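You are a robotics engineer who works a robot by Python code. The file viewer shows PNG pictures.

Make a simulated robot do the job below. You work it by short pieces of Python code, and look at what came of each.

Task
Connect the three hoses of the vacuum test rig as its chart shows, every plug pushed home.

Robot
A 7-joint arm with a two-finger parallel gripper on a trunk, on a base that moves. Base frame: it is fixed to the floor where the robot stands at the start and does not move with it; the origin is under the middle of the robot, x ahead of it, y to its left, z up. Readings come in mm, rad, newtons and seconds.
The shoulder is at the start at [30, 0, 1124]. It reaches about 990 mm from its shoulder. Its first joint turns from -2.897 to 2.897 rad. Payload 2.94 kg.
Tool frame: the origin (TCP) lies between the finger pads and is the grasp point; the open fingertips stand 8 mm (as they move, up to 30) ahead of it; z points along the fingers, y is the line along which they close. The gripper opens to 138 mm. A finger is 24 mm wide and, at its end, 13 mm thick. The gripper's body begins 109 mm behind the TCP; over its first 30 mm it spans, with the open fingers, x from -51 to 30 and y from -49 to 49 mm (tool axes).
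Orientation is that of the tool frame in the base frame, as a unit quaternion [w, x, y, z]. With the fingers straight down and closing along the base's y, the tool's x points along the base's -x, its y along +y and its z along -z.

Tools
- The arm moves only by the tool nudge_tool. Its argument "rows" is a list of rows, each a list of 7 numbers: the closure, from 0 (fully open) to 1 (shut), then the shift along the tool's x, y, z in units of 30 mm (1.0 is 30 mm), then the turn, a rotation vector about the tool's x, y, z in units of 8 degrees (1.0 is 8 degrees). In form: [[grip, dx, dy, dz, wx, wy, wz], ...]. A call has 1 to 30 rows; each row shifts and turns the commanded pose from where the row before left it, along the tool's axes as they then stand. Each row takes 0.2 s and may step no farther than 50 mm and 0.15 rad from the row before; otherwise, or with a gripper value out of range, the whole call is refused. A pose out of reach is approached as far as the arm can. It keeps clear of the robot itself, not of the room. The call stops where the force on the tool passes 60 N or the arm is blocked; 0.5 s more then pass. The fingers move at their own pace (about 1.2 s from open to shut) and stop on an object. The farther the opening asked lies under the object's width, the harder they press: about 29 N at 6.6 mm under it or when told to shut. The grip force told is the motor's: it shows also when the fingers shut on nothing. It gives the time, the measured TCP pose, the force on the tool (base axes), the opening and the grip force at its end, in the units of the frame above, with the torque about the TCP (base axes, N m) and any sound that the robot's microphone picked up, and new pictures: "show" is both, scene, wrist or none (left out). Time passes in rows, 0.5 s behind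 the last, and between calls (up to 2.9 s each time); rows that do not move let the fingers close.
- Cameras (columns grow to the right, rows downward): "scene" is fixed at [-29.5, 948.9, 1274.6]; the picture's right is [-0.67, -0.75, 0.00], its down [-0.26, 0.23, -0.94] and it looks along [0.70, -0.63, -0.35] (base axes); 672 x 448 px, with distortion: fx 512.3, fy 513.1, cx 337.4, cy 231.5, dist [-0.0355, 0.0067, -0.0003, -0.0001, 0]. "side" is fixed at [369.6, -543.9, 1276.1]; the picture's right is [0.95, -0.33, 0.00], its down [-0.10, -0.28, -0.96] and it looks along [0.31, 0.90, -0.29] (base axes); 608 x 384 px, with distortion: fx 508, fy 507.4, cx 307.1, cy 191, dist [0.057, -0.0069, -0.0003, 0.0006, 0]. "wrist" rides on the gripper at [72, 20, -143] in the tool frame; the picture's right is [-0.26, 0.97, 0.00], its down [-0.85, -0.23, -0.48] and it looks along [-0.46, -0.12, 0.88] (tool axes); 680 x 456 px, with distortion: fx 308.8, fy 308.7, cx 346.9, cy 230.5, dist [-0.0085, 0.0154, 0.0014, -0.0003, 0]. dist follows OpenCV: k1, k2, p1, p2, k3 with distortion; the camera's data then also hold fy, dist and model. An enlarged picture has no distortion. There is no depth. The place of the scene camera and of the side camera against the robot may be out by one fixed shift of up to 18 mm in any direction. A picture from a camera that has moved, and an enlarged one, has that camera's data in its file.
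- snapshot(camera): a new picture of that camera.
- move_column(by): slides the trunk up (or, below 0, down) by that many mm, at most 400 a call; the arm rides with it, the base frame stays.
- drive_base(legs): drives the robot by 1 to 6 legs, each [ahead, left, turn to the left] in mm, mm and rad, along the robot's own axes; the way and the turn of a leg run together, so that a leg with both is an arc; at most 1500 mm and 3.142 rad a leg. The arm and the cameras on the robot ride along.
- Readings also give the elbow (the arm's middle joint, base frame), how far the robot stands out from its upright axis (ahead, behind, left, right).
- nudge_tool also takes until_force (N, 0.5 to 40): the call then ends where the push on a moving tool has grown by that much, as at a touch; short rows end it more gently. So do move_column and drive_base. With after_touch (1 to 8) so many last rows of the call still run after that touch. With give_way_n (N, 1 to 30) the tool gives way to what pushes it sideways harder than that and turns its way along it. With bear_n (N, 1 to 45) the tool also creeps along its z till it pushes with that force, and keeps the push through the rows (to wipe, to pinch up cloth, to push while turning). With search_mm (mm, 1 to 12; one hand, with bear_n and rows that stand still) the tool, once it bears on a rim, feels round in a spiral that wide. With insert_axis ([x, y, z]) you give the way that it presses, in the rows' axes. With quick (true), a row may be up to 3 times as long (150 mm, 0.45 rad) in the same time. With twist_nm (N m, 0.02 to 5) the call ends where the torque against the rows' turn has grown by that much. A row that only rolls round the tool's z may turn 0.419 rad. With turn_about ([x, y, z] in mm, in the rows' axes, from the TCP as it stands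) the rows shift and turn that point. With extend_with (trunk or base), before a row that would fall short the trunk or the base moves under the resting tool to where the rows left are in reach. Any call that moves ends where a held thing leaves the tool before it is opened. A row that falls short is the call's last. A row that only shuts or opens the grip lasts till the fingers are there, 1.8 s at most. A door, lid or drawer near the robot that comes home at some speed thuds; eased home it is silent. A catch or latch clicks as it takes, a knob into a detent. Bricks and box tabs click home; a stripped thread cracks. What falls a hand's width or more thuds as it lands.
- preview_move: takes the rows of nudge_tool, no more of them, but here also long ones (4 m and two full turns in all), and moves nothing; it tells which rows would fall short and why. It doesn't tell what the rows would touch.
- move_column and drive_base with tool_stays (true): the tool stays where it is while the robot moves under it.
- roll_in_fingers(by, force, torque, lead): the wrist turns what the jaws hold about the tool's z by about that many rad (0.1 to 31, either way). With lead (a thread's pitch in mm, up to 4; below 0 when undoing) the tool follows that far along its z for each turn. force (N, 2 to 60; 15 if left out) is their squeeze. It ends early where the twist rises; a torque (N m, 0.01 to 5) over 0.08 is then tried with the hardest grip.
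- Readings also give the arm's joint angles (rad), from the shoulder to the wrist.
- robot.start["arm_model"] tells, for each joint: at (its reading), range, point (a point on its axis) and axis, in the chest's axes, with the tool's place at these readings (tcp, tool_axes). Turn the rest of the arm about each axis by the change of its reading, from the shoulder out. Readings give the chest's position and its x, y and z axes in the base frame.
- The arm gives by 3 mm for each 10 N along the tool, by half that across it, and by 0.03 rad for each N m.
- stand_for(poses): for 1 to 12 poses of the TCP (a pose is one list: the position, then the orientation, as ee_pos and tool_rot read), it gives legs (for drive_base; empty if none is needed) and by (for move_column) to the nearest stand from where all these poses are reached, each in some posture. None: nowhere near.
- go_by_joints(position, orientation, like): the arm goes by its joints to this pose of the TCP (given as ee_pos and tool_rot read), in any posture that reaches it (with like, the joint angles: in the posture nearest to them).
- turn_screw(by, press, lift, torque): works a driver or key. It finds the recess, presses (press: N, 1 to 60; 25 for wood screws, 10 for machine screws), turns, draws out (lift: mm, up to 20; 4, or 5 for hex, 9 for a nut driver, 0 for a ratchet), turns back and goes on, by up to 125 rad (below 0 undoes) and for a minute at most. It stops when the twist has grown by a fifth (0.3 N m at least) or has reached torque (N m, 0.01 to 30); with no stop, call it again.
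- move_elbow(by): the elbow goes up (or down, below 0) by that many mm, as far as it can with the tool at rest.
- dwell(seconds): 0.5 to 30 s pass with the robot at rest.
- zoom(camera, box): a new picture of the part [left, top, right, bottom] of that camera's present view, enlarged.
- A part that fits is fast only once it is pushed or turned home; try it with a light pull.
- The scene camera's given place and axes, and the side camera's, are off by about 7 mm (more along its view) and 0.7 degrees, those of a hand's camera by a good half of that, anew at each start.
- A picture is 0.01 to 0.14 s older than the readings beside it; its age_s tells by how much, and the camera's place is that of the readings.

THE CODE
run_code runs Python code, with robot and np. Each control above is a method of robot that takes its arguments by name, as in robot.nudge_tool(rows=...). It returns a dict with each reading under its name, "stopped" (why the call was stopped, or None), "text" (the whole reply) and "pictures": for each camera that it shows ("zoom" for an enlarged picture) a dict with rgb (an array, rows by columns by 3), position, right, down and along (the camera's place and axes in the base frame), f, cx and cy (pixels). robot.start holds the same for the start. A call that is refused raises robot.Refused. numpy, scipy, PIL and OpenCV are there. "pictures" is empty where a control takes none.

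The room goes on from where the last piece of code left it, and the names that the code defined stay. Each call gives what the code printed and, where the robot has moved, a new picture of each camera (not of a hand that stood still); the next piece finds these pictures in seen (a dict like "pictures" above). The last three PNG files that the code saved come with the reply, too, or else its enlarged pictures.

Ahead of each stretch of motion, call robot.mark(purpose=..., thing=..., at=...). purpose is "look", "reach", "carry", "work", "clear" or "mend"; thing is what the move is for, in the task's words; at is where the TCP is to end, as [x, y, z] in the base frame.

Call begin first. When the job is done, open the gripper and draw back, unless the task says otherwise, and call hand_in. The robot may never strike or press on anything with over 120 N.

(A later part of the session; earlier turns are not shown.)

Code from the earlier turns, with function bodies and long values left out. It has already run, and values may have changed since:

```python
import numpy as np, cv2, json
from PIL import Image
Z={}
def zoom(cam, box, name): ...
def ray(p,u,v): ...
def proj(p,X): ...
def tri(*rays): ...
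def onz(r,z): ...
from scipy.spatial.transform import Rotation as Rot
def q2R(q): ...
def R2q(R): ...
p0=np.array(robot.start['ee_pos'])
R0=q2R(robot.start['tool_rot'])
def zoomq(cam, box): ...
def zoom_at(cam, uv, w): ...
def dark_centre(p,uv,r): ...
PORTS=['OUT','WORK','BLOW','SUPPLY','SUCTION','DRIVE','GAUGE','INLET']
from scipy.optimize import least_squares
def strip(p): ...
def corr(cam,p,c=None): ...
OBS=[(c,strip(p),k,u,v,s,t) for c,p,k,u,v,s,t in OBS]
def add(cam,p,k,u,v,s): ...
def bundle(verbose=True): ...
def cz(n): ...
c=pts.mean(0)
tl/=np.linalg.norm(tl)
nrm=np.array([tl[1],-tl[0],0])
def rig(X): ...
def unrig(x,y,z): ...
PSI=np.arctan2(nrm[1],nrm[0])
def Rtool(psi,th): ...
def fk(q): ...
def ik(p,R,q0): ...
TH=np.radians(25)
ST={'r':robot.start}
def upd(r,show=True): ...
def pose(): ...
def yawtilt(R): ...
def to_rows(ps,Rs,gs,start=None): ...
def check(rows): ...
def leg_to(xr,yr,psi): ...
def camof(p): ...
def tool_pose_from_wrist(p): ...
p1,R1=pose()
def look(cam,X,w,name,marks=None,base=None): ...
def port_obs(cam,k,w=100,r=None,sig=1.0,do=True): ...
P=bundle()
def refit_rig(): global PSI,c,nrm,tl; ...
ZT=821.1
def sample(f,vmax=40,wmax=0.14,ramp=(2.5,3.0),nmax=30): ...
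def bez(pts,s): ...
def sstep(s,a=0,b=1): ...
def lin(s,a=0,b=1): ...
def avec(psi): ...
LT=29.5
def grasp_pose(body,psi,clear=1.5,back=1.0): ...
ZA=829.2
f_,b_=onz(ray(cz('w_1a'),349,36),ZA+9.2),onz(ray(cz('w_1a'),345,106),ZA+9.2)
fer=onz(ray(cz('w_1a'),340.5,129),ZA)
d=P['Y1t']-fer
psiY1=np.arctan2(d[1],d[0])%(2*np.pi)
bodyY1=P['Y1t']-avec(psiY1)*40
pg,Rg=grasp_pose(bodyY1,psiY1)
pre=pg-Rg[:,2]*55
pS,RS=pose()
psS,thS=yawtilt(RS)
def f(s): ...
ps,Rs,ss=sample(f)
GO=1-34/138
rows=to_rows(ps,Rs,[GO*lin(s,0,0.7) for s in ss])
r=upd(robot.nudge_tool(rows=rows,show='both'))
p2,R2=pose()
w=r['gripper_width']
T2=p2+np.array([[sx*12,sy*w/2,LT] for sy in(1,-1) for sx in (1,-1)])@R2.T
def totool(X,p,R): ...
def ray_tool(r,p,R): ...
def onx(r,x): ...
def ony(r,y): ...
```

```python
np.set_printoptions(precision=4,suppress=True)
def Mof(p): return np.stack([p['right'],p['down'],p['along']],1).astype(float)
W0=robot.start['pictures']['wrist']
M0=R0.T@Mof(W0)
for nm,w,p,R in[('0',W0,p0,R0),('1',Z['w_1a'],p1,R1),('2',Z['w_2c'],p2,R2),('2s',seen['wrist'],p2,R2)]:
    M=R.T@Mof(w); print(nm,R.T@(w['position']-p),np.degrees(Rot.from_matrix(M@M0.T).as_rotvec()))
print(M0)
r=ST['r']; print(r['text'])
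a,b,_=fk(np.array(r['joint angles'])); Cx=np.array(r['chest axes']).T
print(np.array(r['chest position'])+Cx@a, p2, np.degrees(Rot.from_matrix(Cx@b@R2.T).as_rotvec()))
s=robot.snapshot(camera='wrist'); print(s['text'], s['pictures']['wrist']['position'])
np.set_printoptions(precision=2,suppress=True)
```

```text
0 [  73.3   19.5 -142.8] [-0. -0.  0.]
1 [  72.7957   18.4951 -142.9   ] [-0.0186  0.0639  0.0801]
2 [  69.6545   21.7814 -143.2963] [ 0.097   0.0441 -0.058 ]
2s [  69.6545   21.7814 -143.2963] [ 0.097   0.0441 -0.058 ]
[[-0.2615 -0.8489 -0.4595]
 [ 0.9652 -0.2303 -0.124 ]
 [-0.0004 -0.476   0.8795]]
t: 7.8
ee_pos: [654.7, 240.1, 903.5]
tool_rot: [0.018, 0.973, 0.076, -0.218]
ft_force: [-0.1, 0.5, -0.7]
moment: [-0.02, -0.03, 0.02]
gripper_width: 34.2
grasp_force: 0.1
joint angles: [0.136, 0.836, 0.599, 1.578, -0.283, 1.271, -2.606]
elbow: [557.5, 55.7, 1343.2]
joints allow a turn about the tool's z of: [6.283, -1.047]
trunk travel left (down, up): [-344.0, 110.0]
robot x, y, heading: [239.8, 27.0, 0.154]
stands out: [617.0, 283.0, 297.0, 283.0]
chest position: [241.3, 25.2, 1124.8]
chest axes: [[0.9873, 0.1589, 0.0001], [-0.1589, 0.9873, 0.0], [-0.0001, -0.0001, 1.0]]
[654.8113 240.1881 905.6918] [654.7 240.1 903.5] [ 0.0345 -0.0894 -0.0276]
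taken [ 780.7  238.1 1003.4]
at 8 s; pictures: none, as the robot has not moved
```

```python
C0=np.array([73.3,19.5,-142.8])
def fixw(p,pt):
    q=dict(p); R=Mof(p)@M0.T; q['position']=np.array(pt)+R@C0; return q
def Rfine():
    M=Mof(seen['wrist'])@M0.T; U,_,Vt=np.linalg.svd(M); return U@Vt
# re-tie older wrist pictures
def which(p):
    for pt in (p0,p1,p2):
        if np.linalg.norm(Mof(p)@M0.T@C0+pt-p['position'])<8: return pt
OBS=[(cm,fixw(p,which(p)) if cm=='wrist' else p,k,u,v,s,t) for cm,p,k,u,v,s,t in OBS]
for n in list(Z):
    if n[0]=='w': Z[n]=fixw(Z[n],which(Z[n]))
_zq=zoomq
def zoomq(cam,box):
    p=robot.zoom(camera=cam,box=[float(b) for b in box])['pictures']['zoom']
    return fixw(p,pose()[0]) if cam=='wrist' else p
def cur(cam): return corr(cam,fixw(seen[cam],pose()[0]) if cam=='wrist' else seen[cam])
def look(cam,X,w,name,marks=None,save=True):
    p=zoom_at(cam,proj(cur(cam),X)[0],w); Z[name]=p
    if marks is not None: print(name,np.round(proj(corr(cam,p),marks),1).tolist())
    if save: Image.fromarray(p['rgb']).save(name+'.png')
    return p
def cmask(rgb,col):
    a=cv2.GaussianBlur(rgb.astype(np.float32),(0,0),0.8); R_,G_,B_=a[...,0],a[...,1],a[...,2]; s=a.sum(2)+30
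    if col=='Y': return (np.minimum(R_,G_*1.15)-B_)/s>0.19
    if col=='B': return ((B_-R_)/s>0.25)&(B_>70)&((B_-G_)/s>0.14)
    if col=='R': return (R_-G_)/s>0.2
def blob(p,col,uv):
    m=cmask(p['rgb'],col).astype(np.uint8)
    m=cv2.morphologyEx(m,cv2.MORPH_OPEN,np.ones((3,3),np.uint8))
    n,lab,st,ce=cv2.connectedComponentsWithStats(m)
    d=[np.linalg.norm(ce[i]-uv) if st[i,4]>150 else 1e9 for i in range(1,n)]
    k=1+int(np.argmin(d)); yy,xx=np.nonzero(lab==k)
    return cv2.convexHull(np.stack([xx,yy],1).astype(np.int32))[:,0].astype(float)
ANG=np.linspace(0,2*np.pi,48,endpoint=False); DIR=np.stack([np.cos(ANG),np.sin(ANG)],1)
def supp(h): return (h@DIR.T).max(0)
def hull_centre(h):
    s=supp(h); return np.linalg.lstsq(DIR[:24],(s[:24]-s[24:])/2,rcond=None)[0]
def plugR(psi,pitch=0,roll=0): return Rot.from_euler('ZYX',[psi,-pitch,roll]).as_matrix()
def hexv(X,R,w=16,L=26):
    a=np.radians(30+60*np.arange(6)); r=w/np.sqrt(3)
    V=np.array([[sx*L/2,r*np.cos(t),r*np.sin(t)] for sx in(1,-1) for t in a]); return X+V@R.T
def draw(p,cam,X,R,h=None,size=200):
    im=p['rgb'].copy(); q=corr(cam,p); uv=proj(q,hexv(X,R))
    if h is not None: cv2.polylines(im,[h.astype(np.int32)],True,(255,255,255),1)
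    for u in uv: cv2.circle(im,(int(round(u[0])),int(round(u[1]))),1,(255,0,255),-1)
    t=proj(q,X+R[:,0]*43)[0]; cv2.drawMarker(im,(int(round(t[0])),int(round(t[1]))),(255,0,255),0,8,1)
    cc=proj(q,X+R[:,0]*10)[0].astype(int); im=np.pad(im,((400,400),(400,400),(0,0)))
    return im[cc[1]+400-size//2:cc[1]+400+size//2,cc[0]+400-size*3//4:cc[0]+400+size*3//4]
YAW={'Y1':189,'Y2':189,'B1':76,'B2':76,'R1':100,'R2':100}
HULL={k:[] for k in YAW}
for k in YAW:
    X=P[k+'t']-avec(np.radians(YAW[k]))*40
    views=[('scene',look('scene',X,100,'tmp',save=False)),('side',look('side',X,100,'tmp',save=False))]
    if k in('Y1','Y2','B1','B2'): views.append(('wrist',look('wrist',X,130,'tmp',save=False)))
    if k in('Y1','Y2','B1'): views.append(('wrist',Z['w_1a']))
    if k=='Y1': views.append(('wrist',Z['w_tipR']))
    for cam,p in views:
        if k=='B1' and cam=='side': p=Z['d_by']
        g=proj(corr(cam,p),X)[0]; h=blob(p,k[0],g); uv=hull_centre(h)
        # perspective bias of the silhouette's centre
        uv=uv-(hull_centre(proj(corr(cam,p),hexv(X,plugR(np.radians(YAW[k])))))-g)
        print(k,cam,g,uv); add(cam,p,k+'c',uv[0],uv[1],max(1.0,p['f']/np.linalg.norm(X-p['position'])*0.4)); HULL[k].append((cam,p,h))
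P=bundle()
```

```text
Y1 scene [335.22 223.51] [333.02 222.93]
Y1 side [304.01 192.58] [303.98 192.92]
Y1 wrist [339.84 228.04] [334.4  231.87]
Y1 wrist [339.84  73.14] [341.93  72.22]
Y1 wrist [444.51  97.61] [443.36  96.21]
Y2 scene [335.02 223.34] [334.76 221.9 ]
Y2 side [304.   192.92] [304.51 194.76]
Y2 wrist [340.8  227.51] [329.75 232.32]
Y2 wrist [ 71.72 153.68] [ 72.63 152.48]
B1 scene [335.67 223.79] [335.57 222.33]
B1 side [236.13 107.51] [241.63 101.45]
B1 wrist [338.37 227.58] [347.46 227.71]
B1 wrist [553.66 180.29] [555.38 180.82]
B2 scene [336.09 223.35] [335.39 222.85]
B2 side [303.57 192.04] [302.29 189.06]
B2 wrist [339.84 227.96] [341.78 228.53]
R1 scene [337.68 222.53] [340.51 222.11]
R1 side [303.04 191.66] [300.61 191.54]
R2 scene [336.63 222.71] [337.4  223.84]
R2 side [302.93 191.7 ] [300.07 191.57]
side B1c [-4.06  5.65]
cost 29.738411923508988 f [12.11 69.28  7.43] shift [ 2.56 -1.51 -5.78]
scene [-1.93  3.14  0.2 ] [-0.11 -0.03 -0.35] sd [1.66 1.49 1.48] [0.08 0.08 0.07]
side [ 4.22  9.37 -0.99] [0.23 0.79 0.01] sd [0.85 0.74 1.02] [0.05 0.07 0.08]
wrist [-0.7   1.33  1.26] [-0.13 -0.31 -0.16] sd [0.36 0.49 0.48] [0.08 0.06 0.06]
B1c [670.76 343.54 828.75] [0.49 0.48 0.65]
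B1t [679.39 383.03 828.3 ] [0.67 0.68 0.72]
B2c [553.55 371.01 828.57] [0.63 0.48 0.54]
B2t [563.21 409.33 828.06] [1.1  1.04 0.78]
BLOW [888.88 499.52 868.73] [0.7  0.72 0.79]
DRIVE [928.22 252.49 868.73] [0.52 0.58 0.78]
GAUGE [936.86 198.11 868.73] [0.43 0.45 0.78]
INLET [961.33  45.02 868.75] [0.49 0.46 0.79]
OUT [856.1  706.99 868.71] [0.96 0.88 0.79]
R1c [610.51 715.02 828.23] [1.   0.8  0.71]
R1t [604.33 754.8  827.89] [1.24 0.9  0.77]
R2c [492.12 694.77 828.44] [1.03 0.79 0.65]
R2t [485.97 733.97 828.12] [1.2  0.86 0.74]
SUCTION [919.57 306.92 868.72] [0.54 0.6  0.79]
SUPPLY [897.7  445.07 868.73] [0.52 0.64 0.78]
WORK [880.25 553.93 868.72] [0.76 0.76 0.79]
Y1c [615.86 235.65 828.11] [0.43 0.31 0.53]
Y1t [576.26 228.99 828.29] [0.6  0.6  0.64]
Y2c [634.66 117.36 828.03] [0.36 0.29 0.52]
Y2t [594.94 111.3  828.18] [0.52 0.6  0.69]
cupBL [955.35  93.71 819.67] [1.57 1.28 1.14]
cupBR [971.78  -3.59 819.52] [1.69 1.29 1.15]
ejBL [917.1  335.19 819.57] [1.99 1.77 1.16]
ejBR [943.17 170.17 819.59] [1.58 1.28 1.14]
rBL [850.32 754.56 819.58] [2.34 1.72 1.18]
rBR [865.23 659.32 819.42] [2.26 1.83 1.18]
vBL [877.88 582.02 819.55] [2.13 1.9  1.17]
vBR [903.36 416.64 819.61] [1.97 2.03 1.17]
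at 8 s; pictures: 073_zoom.png, 074_zoom.png, 075_zoom.png
```

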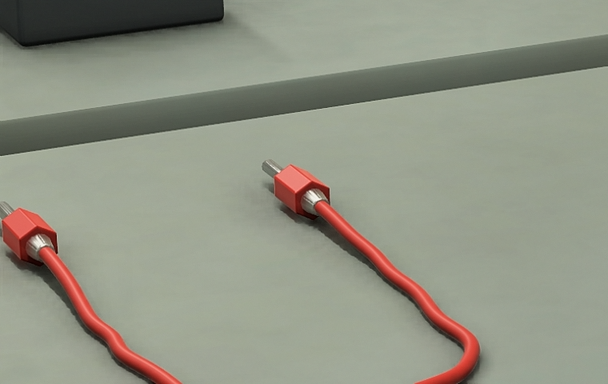

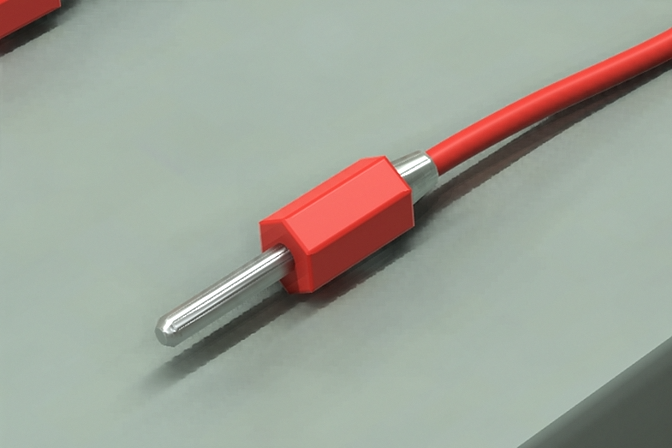

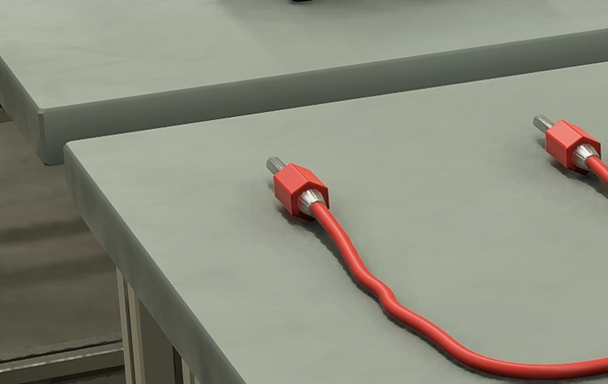

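```python
OBS=[o for o in OBS if not(o[0]=='side' and o[2]=='B1c')]
refit_rig()
for nm,uv in[('open tip',(69,107)),('open distal kn',(289,155)),('open prox kn',(568,305))]:
    print(nm,onx(ray_tool(ray(cz('w_tipR'),*uv),p0,R0),12 if 'tip' in nm else 16))
R2f=Rfine()
for nm,uv in[('R tip',(405,181)),('L tip',(276,215)),('R distal kn',(482,214)),('R prox kn',(532,309)),('L distal kn',(198,285)),('L prox kn',(153,395))]:
    print(nm,onx(ray_tool(ray(cz('w_t2'),*uv),p2,R2f),12 if 'tip' in nm else 16))
for nm,uv in[('R tip',(477,214)),('L tip',(153,296))]:
    print(nm,onx(ray_tool(ray(cz('w_2c'),*uv),p2,R2f),12))
for uv in[(339,162),(398,148)]: print('scene',ony(ray_tool(ray(cz('s_t2'),*uv),p2,R2),17.1))
for uv in[(313,133),(253,117)]: print('side',ony(ray_tool(ray(cz('d_t2'),*uv),p2,R2),-17.1))
def fit_plug(views,X,psi,free_dims=False,pitch=0,roll=0,prior=None):
    def res(x):
        r=[]; V=hexv(x[:3],plugR(*x[3:6]),*(x[6:8] if free_dims else DIMS))
        for cam,p,h in views:
            q=corr(cam,p); mm=np.linalg.norm(x[:3]-q['position'])/p['f']
            r+=list((supp(proj(q,V))-supp(h))/max(1.0,0.25/mm)/2)
        r+=[(x[4]-pitch)/0.1,(x[5]-roll)/0.3]
        if prior is not None: r+=list(prior(x))
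        return r
    s=least_squares(res,np.r_[X,psi,pitch,roll,DIMS if free_dims else []],loss='soft_l1',x_scale=np.r_[1,1,1,.02,.02,.02,[1,1] if free_dims else []])
    return s.x,s.cost
DIMS=[16,26]
for k in YAW:
    v=[t for t in HULL[k] if not(k=='B1' and t[0]=='side')]
    x,cst=fit_plug(v,P[k+'c'],np.radians(YAW[k]),True); d=P[k+'t']-P[k+'c']
    print(k,x[:3],np.degrees(x[3:6]),x[6:],round(cst,1),'yaw from tip',np.degrees(np.arctan2(d[1],d[0])))
```

```text
PSI 9.034575817199906 along [ 335.13  180.17  125.08   69.92  -69.95 -125.06 -180.12 -335.16]
open tip [12.   69.56  7.65]
open distal kn [ 16.    80.06 -34.25]
open prox kn [ 16.   81.2 -72.4]
R tip [12.   17.52 28.63]
L tip [ 12.   -16.93  27.85]
R distal kn [ 16.    30.9  -13.01]
R prox kn [ 16.    31.73 -51.9 ]
L distal kn [ 16.   -28.73 -13.63]
L prox kn [ 16.   -28.66 -52.03]
R tip [12.   17.46 27.88]
L tip [ 12.   -17.05  28.1 ]
scene [11.06 17.1  28.9 ]
scene [-12.88  17.1   28.88]
side [ 11.28 -17.1   28.78]
side [-13.24 -17.1   28.69]
Y1 [615.89 235.73 828.15] [189.11  -0.32  -0.42] [15.44 25.14] 33.4 yaw from tip -170.44555189250434
Y2 [634.7  117.4  828.01] [189.61  -0.44  -1.97] [15.49 25.25] 30.0 yaw from tip -171.3196380713935
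B1 [670.58 343.64 828.32] [76.12  0.24  0.99] [14.87 25.44] 24.5 yaw from tip 77.67201145318856
B2 [553.59 370.99 828.42] [76.81 -1.58 -3.51] [14.88 25.25] 29.0 yaw from tip 75.84841058959853
R1 [610.6  715.03 828.21] [96.26 -2.96 -2.29] [15.01 25.77] 8.7 yaw from tip 98.82874145620555
R2 [492.2  694.79 828.44] [97.27 -2.25 -3.3 ] [15.01 25.8 ] 9.3 yaw from tip 98.91773828175278
at 8 s; pictures: none, as the robot has not moved
```

```python
DIMS=[15.3,25.3]; ZT=820.0; ZA=828.2
def pose():
    r=ST['r']; R=q2R(r['tool_rot'])
    w=r.get('pictures',{}).get('wrist')
    if w is not None:
        U,_,Vt=np.linalg.svd(Mof(w)@M0.T); R=U@Vt
    return np.array(r['ee_pos'],float),R
def slerp(Ra,Rb,s): return Ra@Rot.from_rotvec(Rot.from_matrix(Ra.T@Rb).as_rotvec()*s).as_matrix()
def move(rows,**kw):
    global seen
    r=upd(robot.nudge_tool(rows=rows,show='both',**kw)); seen=dict(seen); seen.update(r['pictures'])
    extra=[l for l in r['text'].split('\n') if l.split(':')[0] not in r]
    if extra: print(extra)
    return r
def descend_close(pg,Rg,g0):
    pS,RS=pose()
    def f(s): return pS+(pg-pS)*s+(np.eye(3)-np.outer(Rg[:,2],Rg[:,2]))@(pg-pS)*(sstep(s,0,0.6)-s),slerp(RS,Rg,lin(s,0,0.6))
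    ps,Rs,ss=sample(f,vmax=16,ramp=(1.5,3))
    rows=to_rows(ps,Rs,[g0]*len(ps)); rows+= [[g0,0,0,0,0,0,0],[1,0,0,0,0,0,0]]
    return rows
psiY1=np.radians(189.3)
pg,Rg=grasp_pose([615.9,235.7,0],psiY1,clear=1.8)
rows=descend_close(pg,Rg,1-30/138); print(check(rows),pg)
r=move(rows)
print(pose()[0]-pg,np.degrees(yawtilt(pose()[1])))
X=np.array([615.9,235.7,828.2])
look('scene',X,100,'s_g'); look('side',X,100,'d_g'); look('wrist',X,200,'w_g')
```

```text
(8, np.float64(14.6), np.float64(0.003)) [629.19 237.88 853.61]
{'stopped': None, 't': 10.1, 'ee_pos': [627.5, 240.0, 854.6], 'tool_rot': [0.017, 0.973, 0.081, -0.215], 'ft_force': [0.5, 0.3, -0.2], 'mean force': [0.29, -0.08, 0.13], 'moment': [-0.01, -0.03, 0.02], 'gripper_width': 18.0, 'grasp_force': 29.1, 'joint angles': [0.129, 0.878, 0.581, 1.686, -0.318, 1.122, -2.581], 'elbow': [565.4, 58.0, 1333.1], "joints allow a turn about the tool's z of": [6.283, -1.047], 'trunk travel left (down, up)': [-344.0, 110.0], 'robot x, y, heading': [239.8, 27.0, 0.154], 'chest position': [241.4, 25.3, 1124.8]}
[-1.69  2.12  0.99] [-170.57   24.75]
at 10 s; pictures: scene, wrist, side, s_g.png, d_g.png, w_g.png
```

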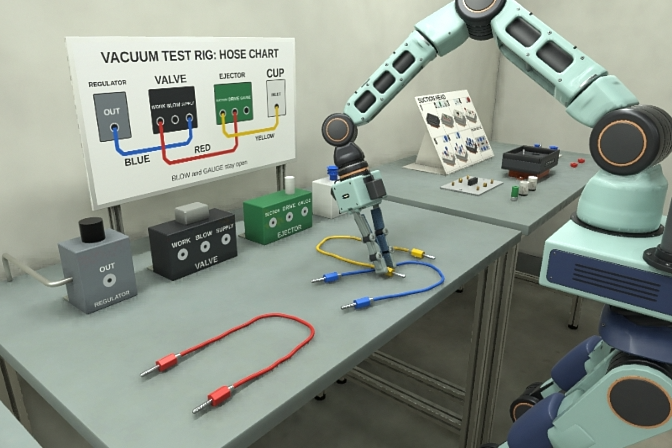

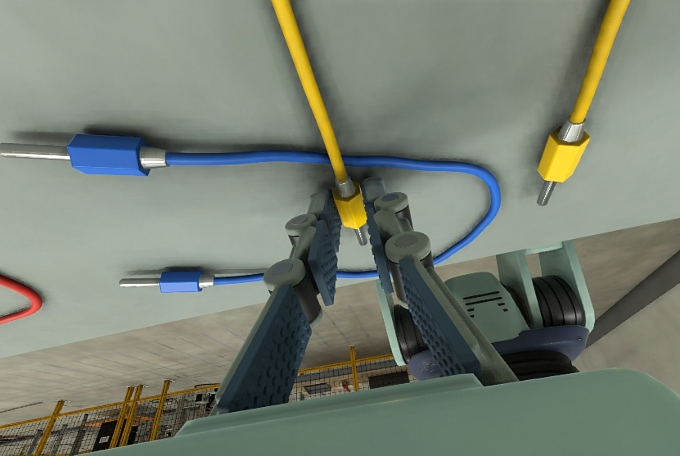

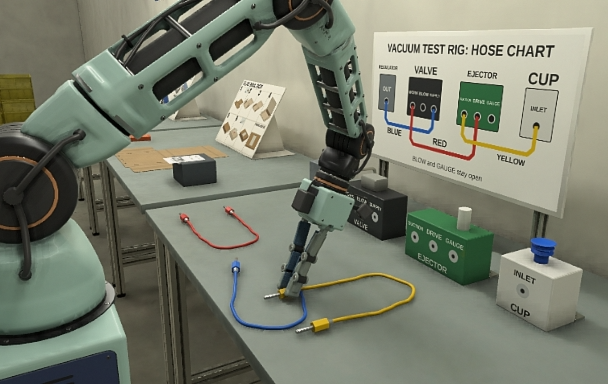

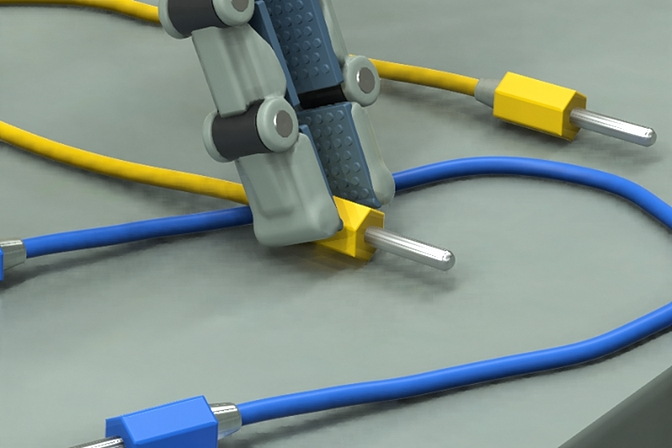

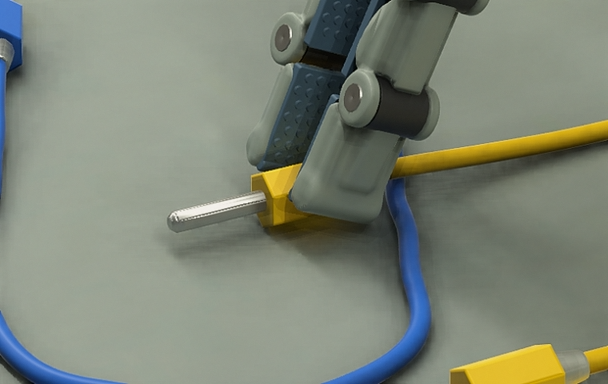

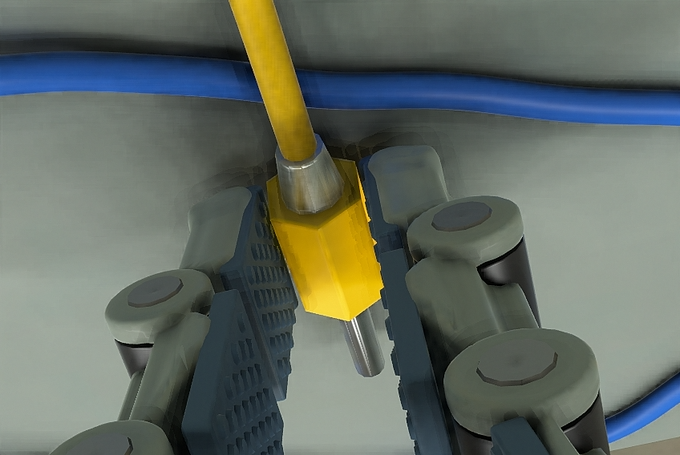

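```python
p3,R3=pose()
def est(show=True):
    r=ST['r']; p,R=pose(); w=r['pictures']['wrist']
    a,b,_=fk(np.array(r['joint angles'])); pf=np.array(r['chest position'])+np.array(r['chest axes']).T@a
    pc=w['position']-R@C0
    if show: print('ee',p,'cam-ee',pc-p,'fk-ee',pf-p)
est()
rs=[ray(cz('s_g'),446,261),ray(cz('d_g'),177,221),ray(cz('w_g'),368,364)]
Xt,e=tri(*rs); print(Xt,e,totool(Xt,p3,R3)); print(tri(*rs[:2]))
rs=[ray(cz('s_g'),368,236),ray(cz('d_g'),265,201)]
Xf,e=tri(*rs); print(Xf,e,totool(Xf,p3,R3)); d=Xt-Xf; print(np.linalg.norm(d),np.degrees(np.arctan2(d[1],d[0])),np.degrees(np.arcsin(d[2]/np.linalg.norm(d))))
# wrist only: ridge and tip on the tool's middle plane
for uv in[(320,228),(348,319),(368,364),(296,150)]: print(ony(ray_tool(ray(cz('w_g'),*uv),p3,R3),0))
```

```text
ee [627.5 240.  854.6] cam-ee [ 0.4  -1.98  0.38] fk-ee [ 2.19 -1.51  1.06]
[575.3  231.66 828.96] [0.3549763822786274, 1.0394050248771374, 1.0250362628050476] [-37.28  -0.23  45.41]
(array([575.79, 230.7 , 828.55]), [0.17222878340831185, 0.17222878340823541])
[603.59 234.65 828.09] [0.09405274943313001, 0.0940527494332589] [-11.12   1.46  34.31]
28.46297874113932 -173.97261920835723 1.7547817473848388
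[ 4.26  0.   21.02]
[-15.13   0.    23.4 ]
[-32.17   0.    35.35]
[19.16  0.   19.19]
at 10 s; pictures: none, as the robot has not moved
```

```python
CN=np.array([72,20,-143.])
CMD={'p':None}
def fused():
    r=ST['r']; R=q2R(r['tool_rot']); p=np.array(r['ee_pos'],float)
    w=r.get('pictures',{}).get('wrist')
    if w is not None:
        U,_,Vt=np.linalg.svd(Mof(w)@M0.T); R=U@Vt
        p=(p+w['position']-R@CN+np.array([0.5,1.0,0]))/2
    return p,R
pose=fused
def carry_path(pT,psiT,psi0,bulge,zt=915,thT=None):
    pS,RS=pose(); ps0,th0=yawtilt(RS); ps0=psi0+((ps0-psi0+np.pi)%(2*np.pi)-np.pi)
    thT=TH if thT is None else thT
    a=pS+[0,0,(zt-pS[2])*1.0]; m=(pS+pT)/2+bulge; m[2]=zt+10; b=pT-nrm*55; b[2]=pT[2]+12
    def f(s): 
        u=lin(s,0.05,0.93)
        return bez([pS,a,m,b,pT],s),Rtool(ps0+(psiT-ps0)*u,th0+(thT-th0)*u)
    return f
pS,RS=pose(); TIP=totool([575.8,230.7,828.55],pS,RS); print(pS,TIP); TIP[1]=0
RI=Rtool(PSI,TH); pT=P['SUCTION']-nrm*15-RI@TIP
f=carry_path(pT,PSI,psiY1,tl*110-nrm*40,zt=925)
ps,Rs,ss=sample(f,vmax=30)
rows=to_rows(ps,Rs,[1]*len(ps)); print(check(rows),pT)
for p_,R_ in list(zip(ps,Rs))[::2]: print(rig(p_+R_@TIP),round(np.degrees(yawtilt(R_)[0])))
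print(robot.preview_move(rows=rows)['text'])
```

```text
[628.45 239.85 854.43] [-37.7    0.5   45.87]
(27, np.float64(13.2), np.float64(0.135)) [851.87 296.15 894.36]
[-351.31  -90.53  834.34] -171
[-346.37  -75.21  853.39] 179
[-333.47  -51.83  867.58] 164
[-313.16  -28.65  878.21] 148
[-286.58   -8.63  885.59] 132
[-255.1     5.98  890.03] 117
[-220.25   13.7   891.9 ] 101
[-183.7    13.84  891.57] 86
[-147.1     6.49  889.47] 70
[-112.1    -7.44  886.01] 55
[-80.19 -26.27 881.66] 39
[-52.71 -47.6  876.92] 24
[-32.34 -66.74 872.65] 10
[-15.03 -69.95 868.72] 9
every row is in reach
at 10 s; pictures: scene, wrist, side
```

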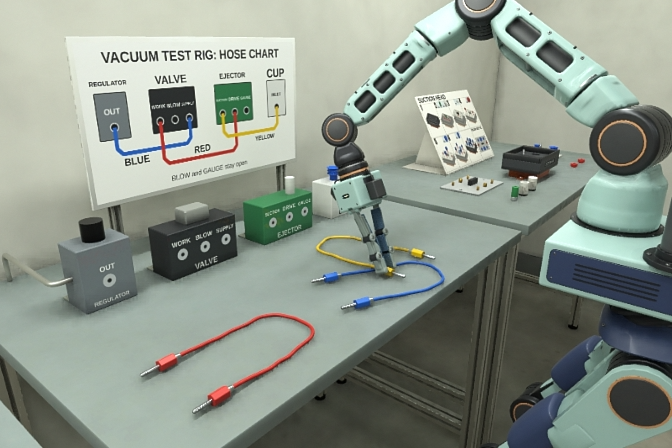

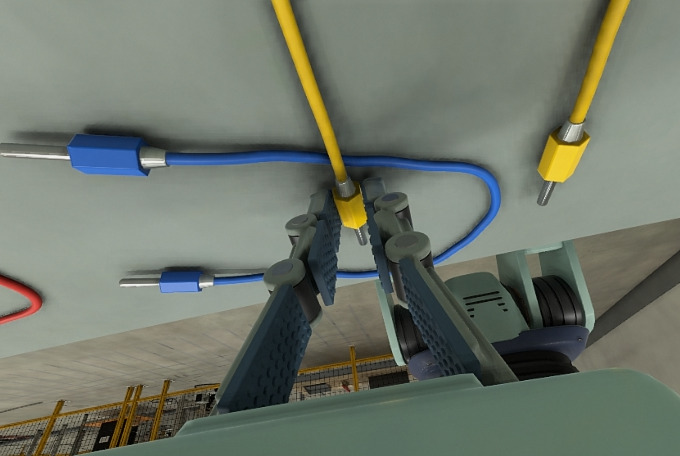

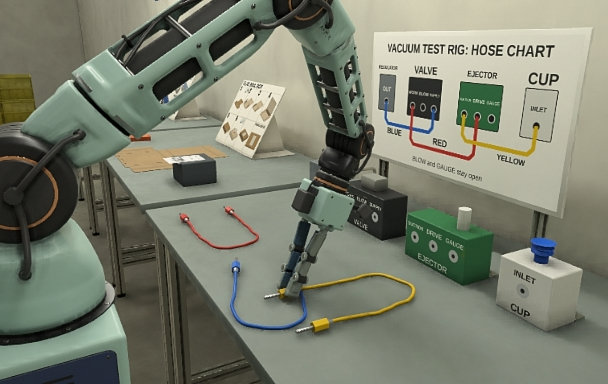

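```python
robot.mark(purpose='carry',thing='yellow hose, first plug to ejector SUCTION',at=[float(x) for x in pT])
r=move(rows); print(pose()[0]-pT,np.degrees(yawtilt(pose()[1]))); est()
def align_look(k):
    p,R=pose(); X=p+R@TIP
    m=[P[k],X]
    look('scene',X-nrm*10,100,'s_a',m); look('side',X-nrm*10,100,'d_a',m); look('wrist',X,140,'w_a',m)
align_look('SUCTION')
```

```text
{'stopped': None, 't': 16.0, 'ee_pos': [852.3, 293.7, 892.9], 'tool_rot': [0.216, -0.078, 0.973, 0.015], 'ft_force': [0.1, -0.2, -0.8], 'moment': [0.03, 0.02, 0.04], 'gripper_width': 18.0, 'grasp_force': 28.7, 'joint angles': [-0.681, 0.785, -0.497, 1.66, 0.494, 0.384, -0.038], 'elbow': [468.4, 224.3, 1354.1], "joints allow a turn about the tool's z of": [3.491, -4.189], 'trunk travel left (down, up)': [-344.0, 110.0], 'robot x, y, heading': [239.8, 27.0, 0.154], 'chest position': [241.3, 25.3, 1124.5]}
[ 1.08 -2.9  -0.84] [ 9.01 25.08]
ee [852.95 293.25 893.51] cam-ee [ 1.15 -0.78  1.34] fk-ee [-0.03  0.94  1.48]
s_a [[280.3, 209.1], [315.8, 217.7]]
d_a [[354.4, 173.9], [327.8, 186.6]]
w_a [[379.1, 278.3], [339.5, 228.0]]
at 16 s; pictures: scene, wrist, side, s_a.png, d_a.png, w_a.png
```

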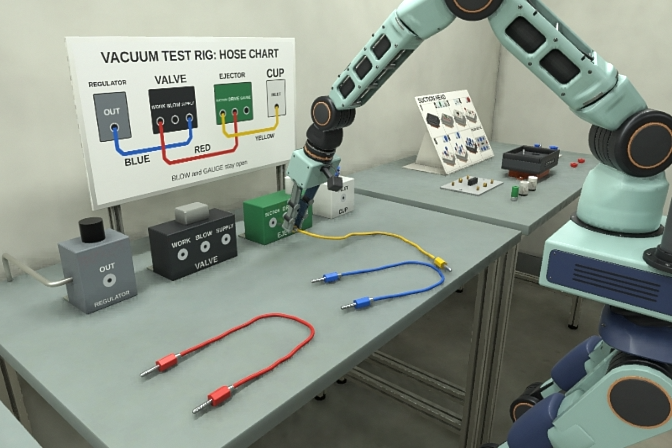

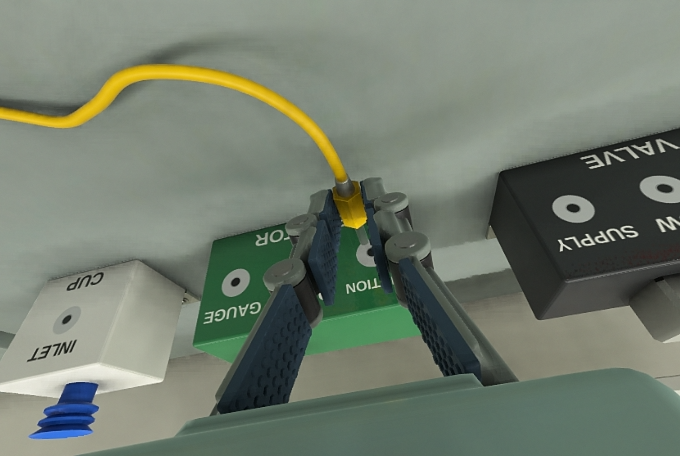

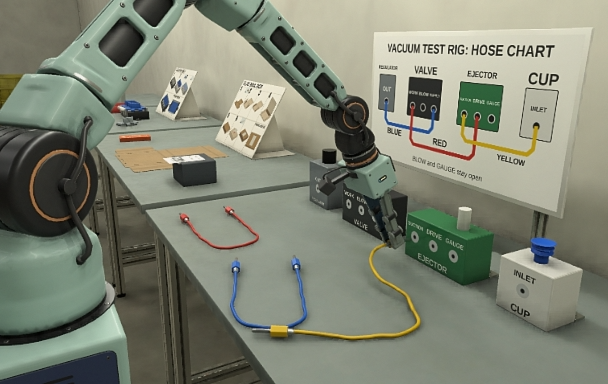

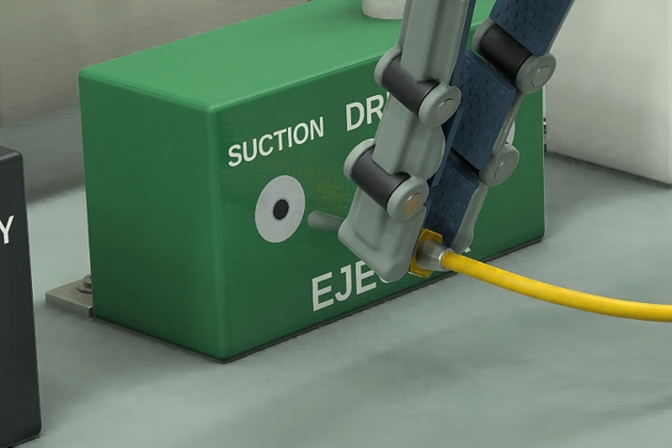

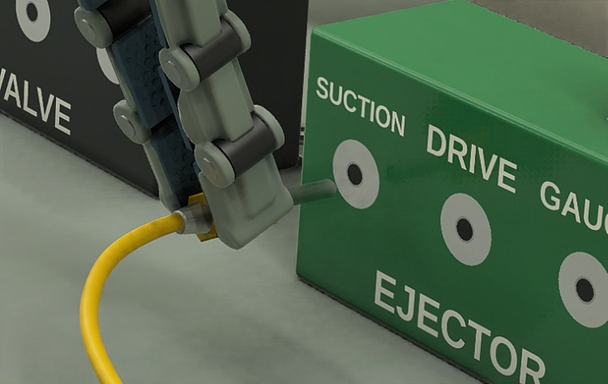

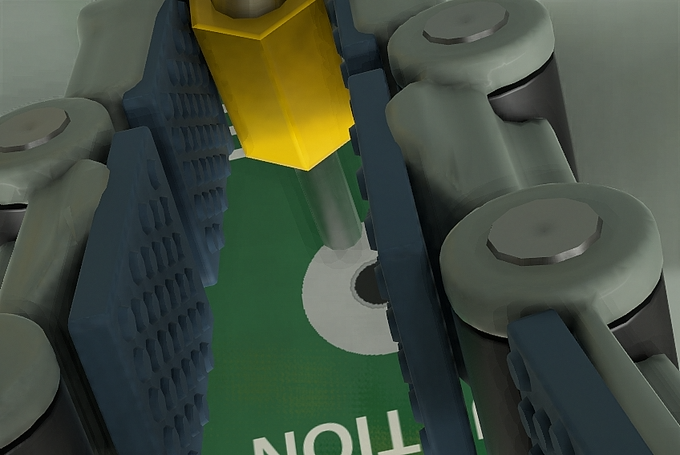

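```python
def rel(X,k): d=np.array(X)-P[k]; return np.array([d@nrm,d@tl,d[2]])
Xt,e=tri(ray(cz('s_a'),316,219),ray(cz('d_a'),327,187)); print('tip',rel(Xt,'SUCTION'),e)
Xh,e=tri(ray(cz('s_a'),447,259),ray(cz('d_a'),181,221)); print('ferrule',rel(Xh,'SUCTION'),e)
p4,R4=pose(); print('by pose',rel(p4+R4@TIP,'SUCTION'))
t=[port_obs2 for port_obs2 in []]
def port_obs(cam,k,w=110,sig=None,do=True):
    p=zoom_at(cam,proj(cur(cam),P[k])[0],w)
    g=proj(corr(cam,p),P[k])[0]; sc=p['f']/np.linalg.norm(P[k]-p['position'])
    u,v,st=dark_centre(p,g,8*sc)
    print(cam,k,'pred',g,'seen',round(u,1),round(v,1),'mm',np.round((np.array([u,v])-g)/sc,1))
    if do: add(cam,p,k,u,v,sig or 0.6*sc)
for k in('INLET','GAUGE','SUPPLY','BLOW'): port_obs('wrist',k,do=False)
look('scene',[560,140,828],110,'s_y2'); look('side',[560,140,828],120,'d_y2')
```

```text
tip [-14.56  -3.03  -1.06] [0.09541090636973044, 0.09541090636994652]
ferrule [-76.92  -3.46  -1.09] [0.1897713965969658, 0.18977139659679884]
by pose [-14.36  -3.22  -0.77]
wrist INLET pred [335.61 227.61] seen 330.6 235.7 mm [-1.   1.6]
wrist GAUGE pred [339.7  228.06] seen 339.3 235.0 mm [-0.  1.]
wrist SUPPLY pred [342.77 227.32] seen 343.8 231.1 mm [0.1 0.5]
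wrist BLOW pred [581.58 228.28] seen 579.5 233.1 mm [-0.3  0.7]
at 16 s; pictures: s_y2.png, d_y2.png
```

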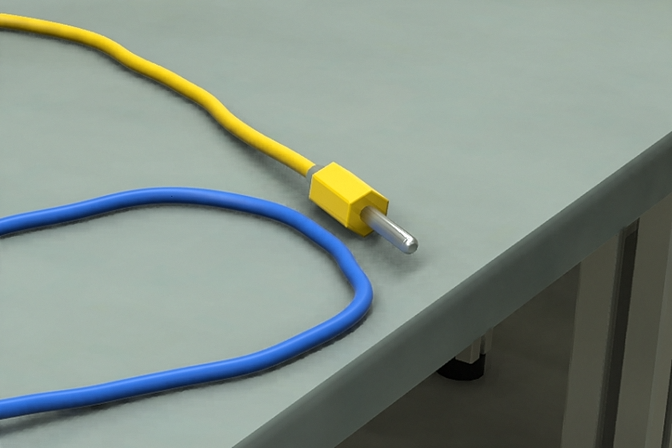

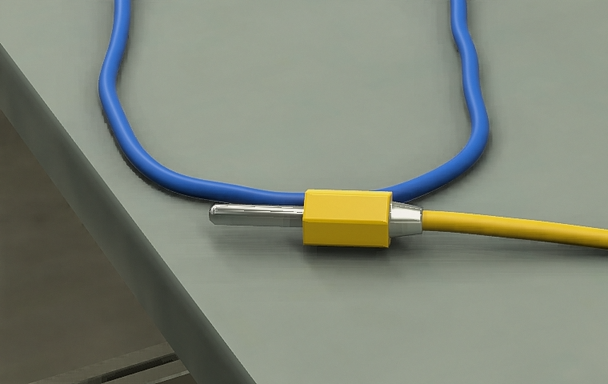

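```python
def world_rows(steps,g=1.0):
    R=pose()[1]; return [[float(g)]+[float(x) for x in R.T@np.array(d)/30]+[0.,0.,0.] for d in steps]
UP=np.array([0,0,1.])
corr_=tl*3.1+UP*1.0
steps=[nrm*2.5+corr_*0.5,nrm*3+corr_*0.5]+[nrm*2.5]*16
pA=pose()[0]
robot.mark(purpose='work',thing='yellow plug into ejector SUCTION',at=[float(x) for x in pA+corr_+nrm*41.5])
r=move(world_rows(steps),until_force=15)
print(r['text']); p,R=pose(); print('tip',rel(p+R@TIP,'SUCTION'))
align_look('SUCTION')
```

```text
{'stopped': None, 't': 20.0, 'ee_pos': [894.2, 304.3, 895.3], 'tool_rot': [0.209, -0.078, 0.975, 0.013], 'ft_force': [-10.4, -2.7, 0.3], 'moment': [-0.05, 0.27, 0.0], 'gripper_width': 18.0, 'grasp_force': 28.8, 'joint angles': [-0.628, 0.883, -0.503, 1.456, 0.48, 0.508, -0.012], 'elbow': [491.6, 227.9, 1329.9], "joints allow a turn about the tool's z of": [3.491, -4.014], 'trunk travel left (down, up)': [-344.0, 110.0], 'robot x, y, heading': [239.8, 27.0, 0.154], 'chest position': [240.6, 25.0, 1124.5], 'heard': 'snap'}
t: 20.0
ee_pos: [894.2, 304.3, 895.3]
tool_rot: [0.209, -0.078, 0.975, 0.013]
ft_force: [-10.4, -2.7, 0.3]
moment: [-0.05, 0.27, 0.0]
gripper_width: 18.0
grasp_force: 28.8
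joint angles: [-0.628, 0.883, -0.503, 1.456, 0.48, 0.508, -0.012]
elbow: [491.6, 227.9, 1329.9]
joints allow a turn about the tool's z of: [3.491, -4.014]
trunk travel left (down, up): [-344.0, 110.0]
robot x, y, heading: [239.8, 27.0, 0.154]
stands out: [711.0, 283.0, 297.0, 283.0]
chest position: [240.6, 25.0, 1124.5]
chest axes: [[0.9873, 0.1589, 0.0009], [-0.1589, 0.9873, 0.0001], [-0.0009, -0.0002, 1.0]]
heard: snap
tip [27.04  1.39 -0.22]
s_a [[373.2, 232.6], [317.2, 217.8]]
d_a [[269.6, 201.1], [327.3, 186.6]]
w_a [[289.5, 117.7], [339.8, 228.0]]
at 20 s; pictures: scene, wrist, side, s_a.png, d_a.png, w_a.png
```

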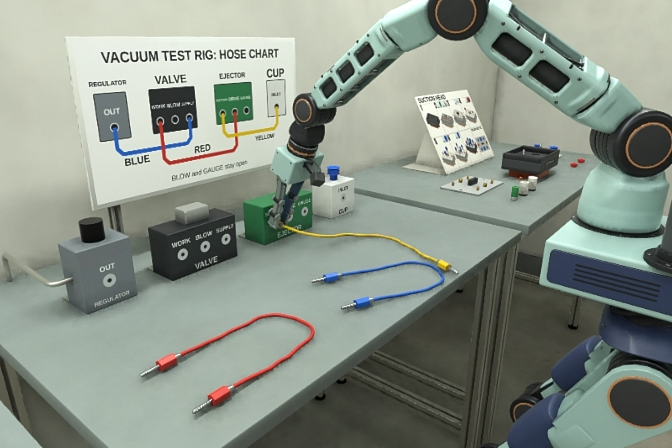

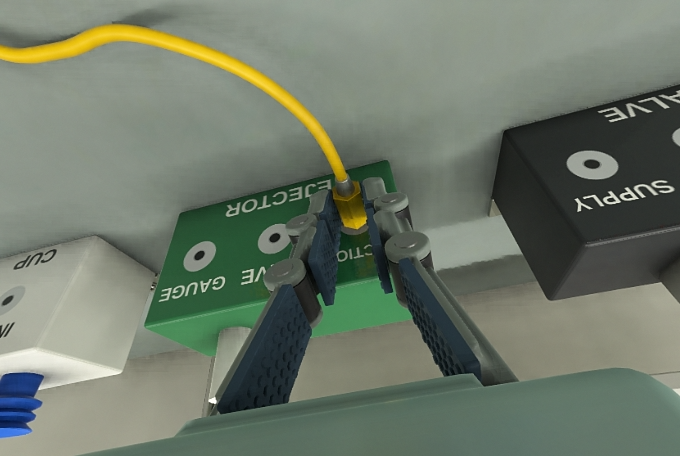

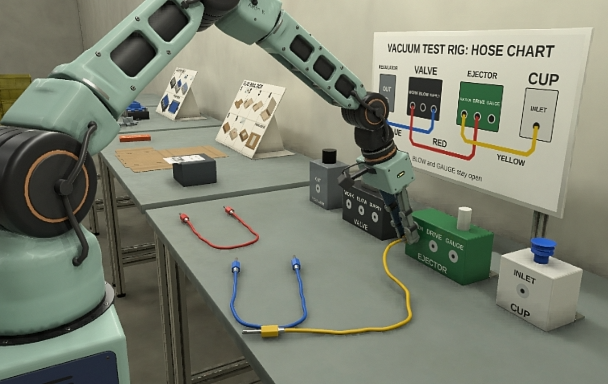

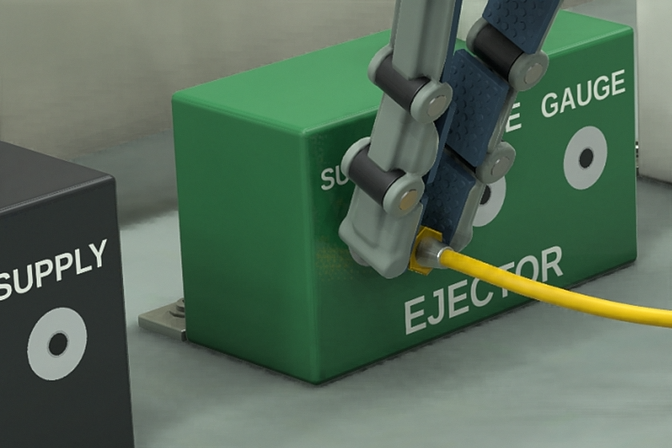

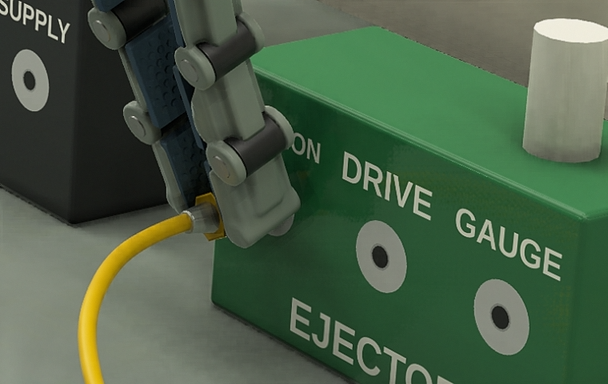

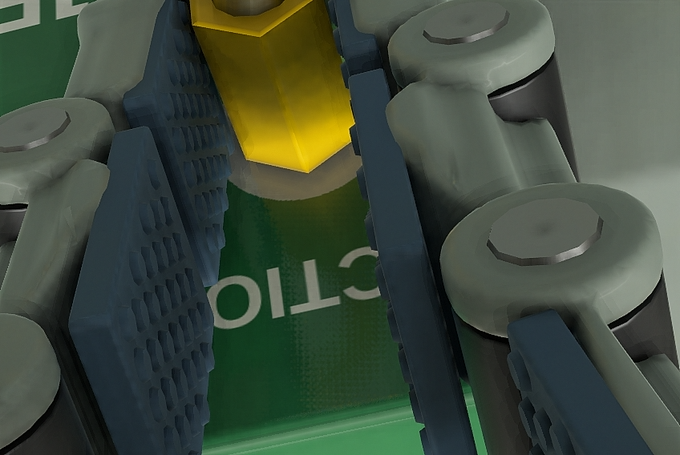

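```python
robot.mark(purpose='work',thing='light pull on the yellow plug in SUCTION',at=[float(x) for x in pose()[0]-nrm*1])
r=move(world_rows([-nrm*3,-nrm*2.6,nrm*0,nrm*0,nrm*0]))
p,R=pose(); print('tip',rel(p+R@TIP,'SUCTION'),'force along',np.array(r['mean force'])@nrm)
look('wrist',p+R@TIP,140,'w_a')
def find_plug(k,X,psi,cams=('scene','side'),ws={'scene':100,'side':100,'wrist':160},z=None):
    views=[]
    for cam in cams:
        p=look(cam,X,ws[cam],'tmp',save=False); g=proj(corr(cam,p),X)[0]
        views.append((cam,p,blob(p,k[0],g)))
    X1=tri(*[ray(corr(cm,p),*hull_centre(h)) for cm,p,h in views]) if len(views)>1 else (X,0)
    best=min((fit_plug(views,X1[0],psi,roll=ro) for ro in(0,0.25,-0.25)),key=lambda t:t[1]); x,cst=best
    print(k,'centre',x[:3],'rig',rig(x[:3]),'yaw pitch roll',np.degrees(x[3:6]),'cost',round(cst,1),'tri',X1)
    Image.fromarray(np.hstack([draw(p,cm,x[:3],plugR(*x[3:6]),h,300) for cm,p,h in views])).save('fit.png')
    return x,views
X=onz(ray(cur('side'),270,331),ZA)
xY2,v=find_plug('Y2',X,np.radians(165))
```

```text
{'stopped': None, 't': 21.1, 'ee_pos': [894.0, 304.2, 895.3], 'tool_rot': [0.215, -0.079, 0.973, 0.014], 'ft_force': [-0.2, -0.2, -1.7], 'mean force': [-0.48, -0.07, -2.05], 'moment': [-0.02, 0.11, 0.02], 'gripper_width': 18.0, 'grasp_force': 29.2, 'joint angles': [-0.63, 0.874, -0.499, 1.477, 0.483, 0.482, -0.017], 'elbow': [488.3, 228.2, 1330.0], "joints allow a turn about the tool's z of": [3.491, -4.014], 'trunk travel left (down, up)': [-344.0, 110.0], 'robot x, y, heading': [239.8, 27.0, 0.154], 'chest position': [240.7, 25.7, 1123.2]}
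tip [27.05  0.84  0.56] force along -0.4850371369060775
Y2 centre [554.77 126.56 828.39] rig [-388.63 -190.78  828.39] yaw pitch roll [165.46  -0.22  -3.56] cost 13.1 tri (array([554.79, 126.54, 828.38]), [0.3193771457406797, 0.31937714574042686])
at 21 s; pictures: scene, wrist, side, w_a.png, fit.png
```

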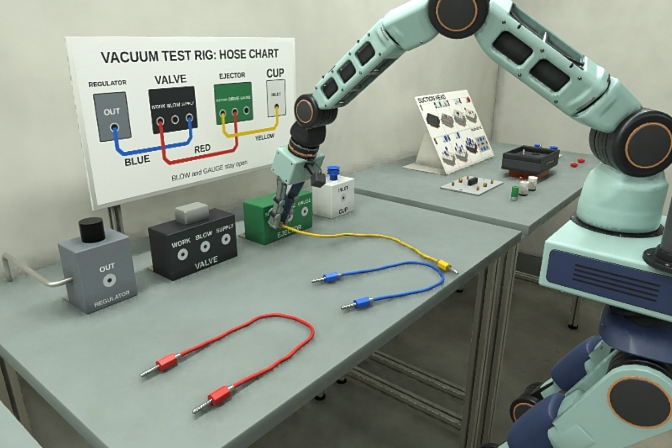

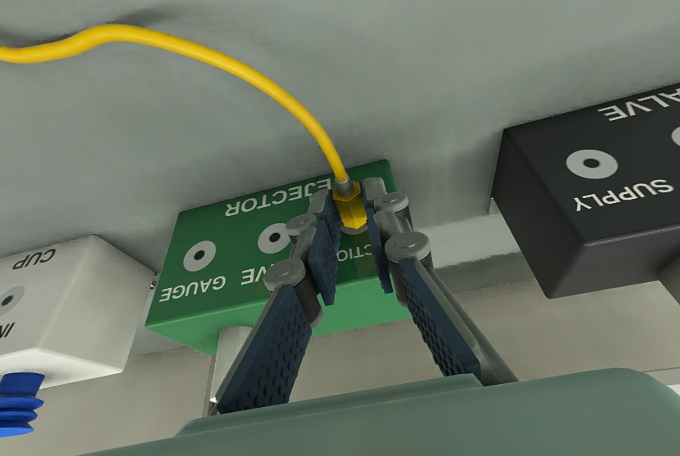

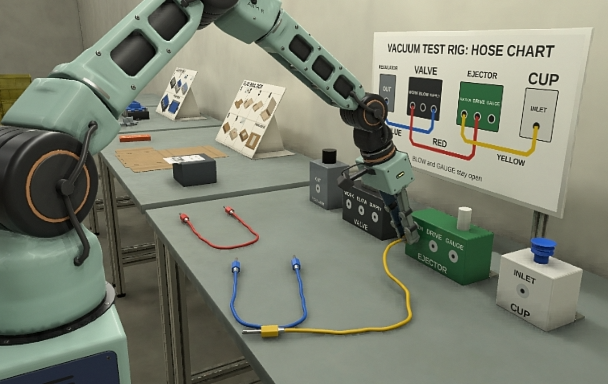

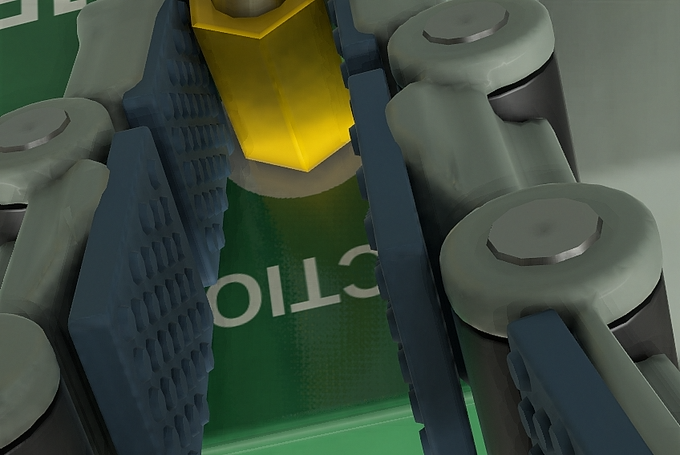

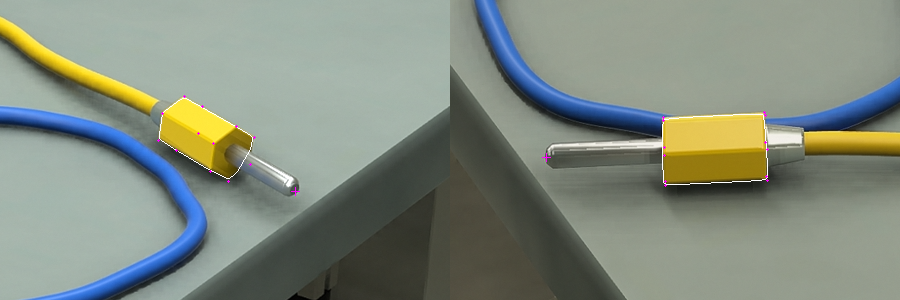

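```python
r=move(world_rows([-nrm*2.6,nrm*0,nrm*0,nrm*0]))
p,R=pose(); print('tip',rel(p+R@TIP,'SUCTION'),'force along',np.array(r['mean force'])@nrm)
look('wrist',p+R@TIP,140,'w_a')
xY2,v=find_plug('Y2',xY2[:3],xY2[3])
def hose_pts(p,cam,col,z):
    m=cmask(p['rgb'],col).astype(np.uint8); dt=cv2.distanceTransform(m,cv2.DIST_L2,5)
    rid=(dt>=cv2.dilate(dt,np.ones((3,3)))-0.3)&(dt>2.5); yy,xx=np.nonzero(rid); q=corr(cam,p)
    return np.array([onz(ray(q,u,v),z) for u,v in zip(xx[::3],yy[::3])])
for cm,pp,h in v:
    H=hose_pts(pp,cm,'B',ZT+3.3); L=(H-xY2[:3])@plugR(xY2[3])
    print(cm,[(x0,round(float(np.abs(L[(abs(L[:,0]-x0)<3)&(abs(L[:,1])<45),1]).min()),1)) for x0 in range(-35,25,5) if ((abs(L[:,0]-x0)<3)&(abs(L[:,1])<45)).any()])
```

```text
{'stopped': None, 't': 22.0, 'ee_pos': [893.4, 303.4, 895.1], 'tool_rot': [0.218, -0.078, 0.973, 0.014], 'ft_force': [4.8, 0.3, -3.0], 'mean force': [4.18, 0.4, -2.97], 'moment': [0.03, -0.04, -0.03], 'gripper_width': 18.0, 'grasp_force': 29.2, 'joint angles': [-0.634, 0.869, -0.499, 1.489, 0.483, 0.468, -0.017], 'elbow': [490.9, 229.3, 1332.4], "joints allow a turn about the tool's z of": [3.491, -4.014], 'trunk travel left (down, up)': [-344.0, 110.0], 'robot x, y, heading': [239.8, 27.0, 0.154], 'chest position': [241.1, 25.8, 1123.2]}
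tip [26.03  0.67  1.33] force along 4.190954098147209
Y2 centre [554.75 126.46 828.44] rig [-388.66 -190.88  828.44] yaw pitch roll [165.02  -0.41  -4.07] cost 12.7 tri (array([554.76, 126.43, 828.43]), [0.31501520995263516, 0.3150152099527873])
scene [(-35, 23.2), (-30, 20.2), (-25, 18.9), (-20, 18.4), (-15, 18.2), (-10, 18.2), (-5, 18.7), (0, 18.9), (5, 19.4), (10, 20.1), (15, 22.8), (20, 23.6)]
side [(-35, 20.4), (-30, 19.3), (-25, 19.4), (-20, 20.3), (15, 21.2), (20, 22.4)]
at 22 s; pictures: scene, wrist, side, w_a.png, fit.png
```

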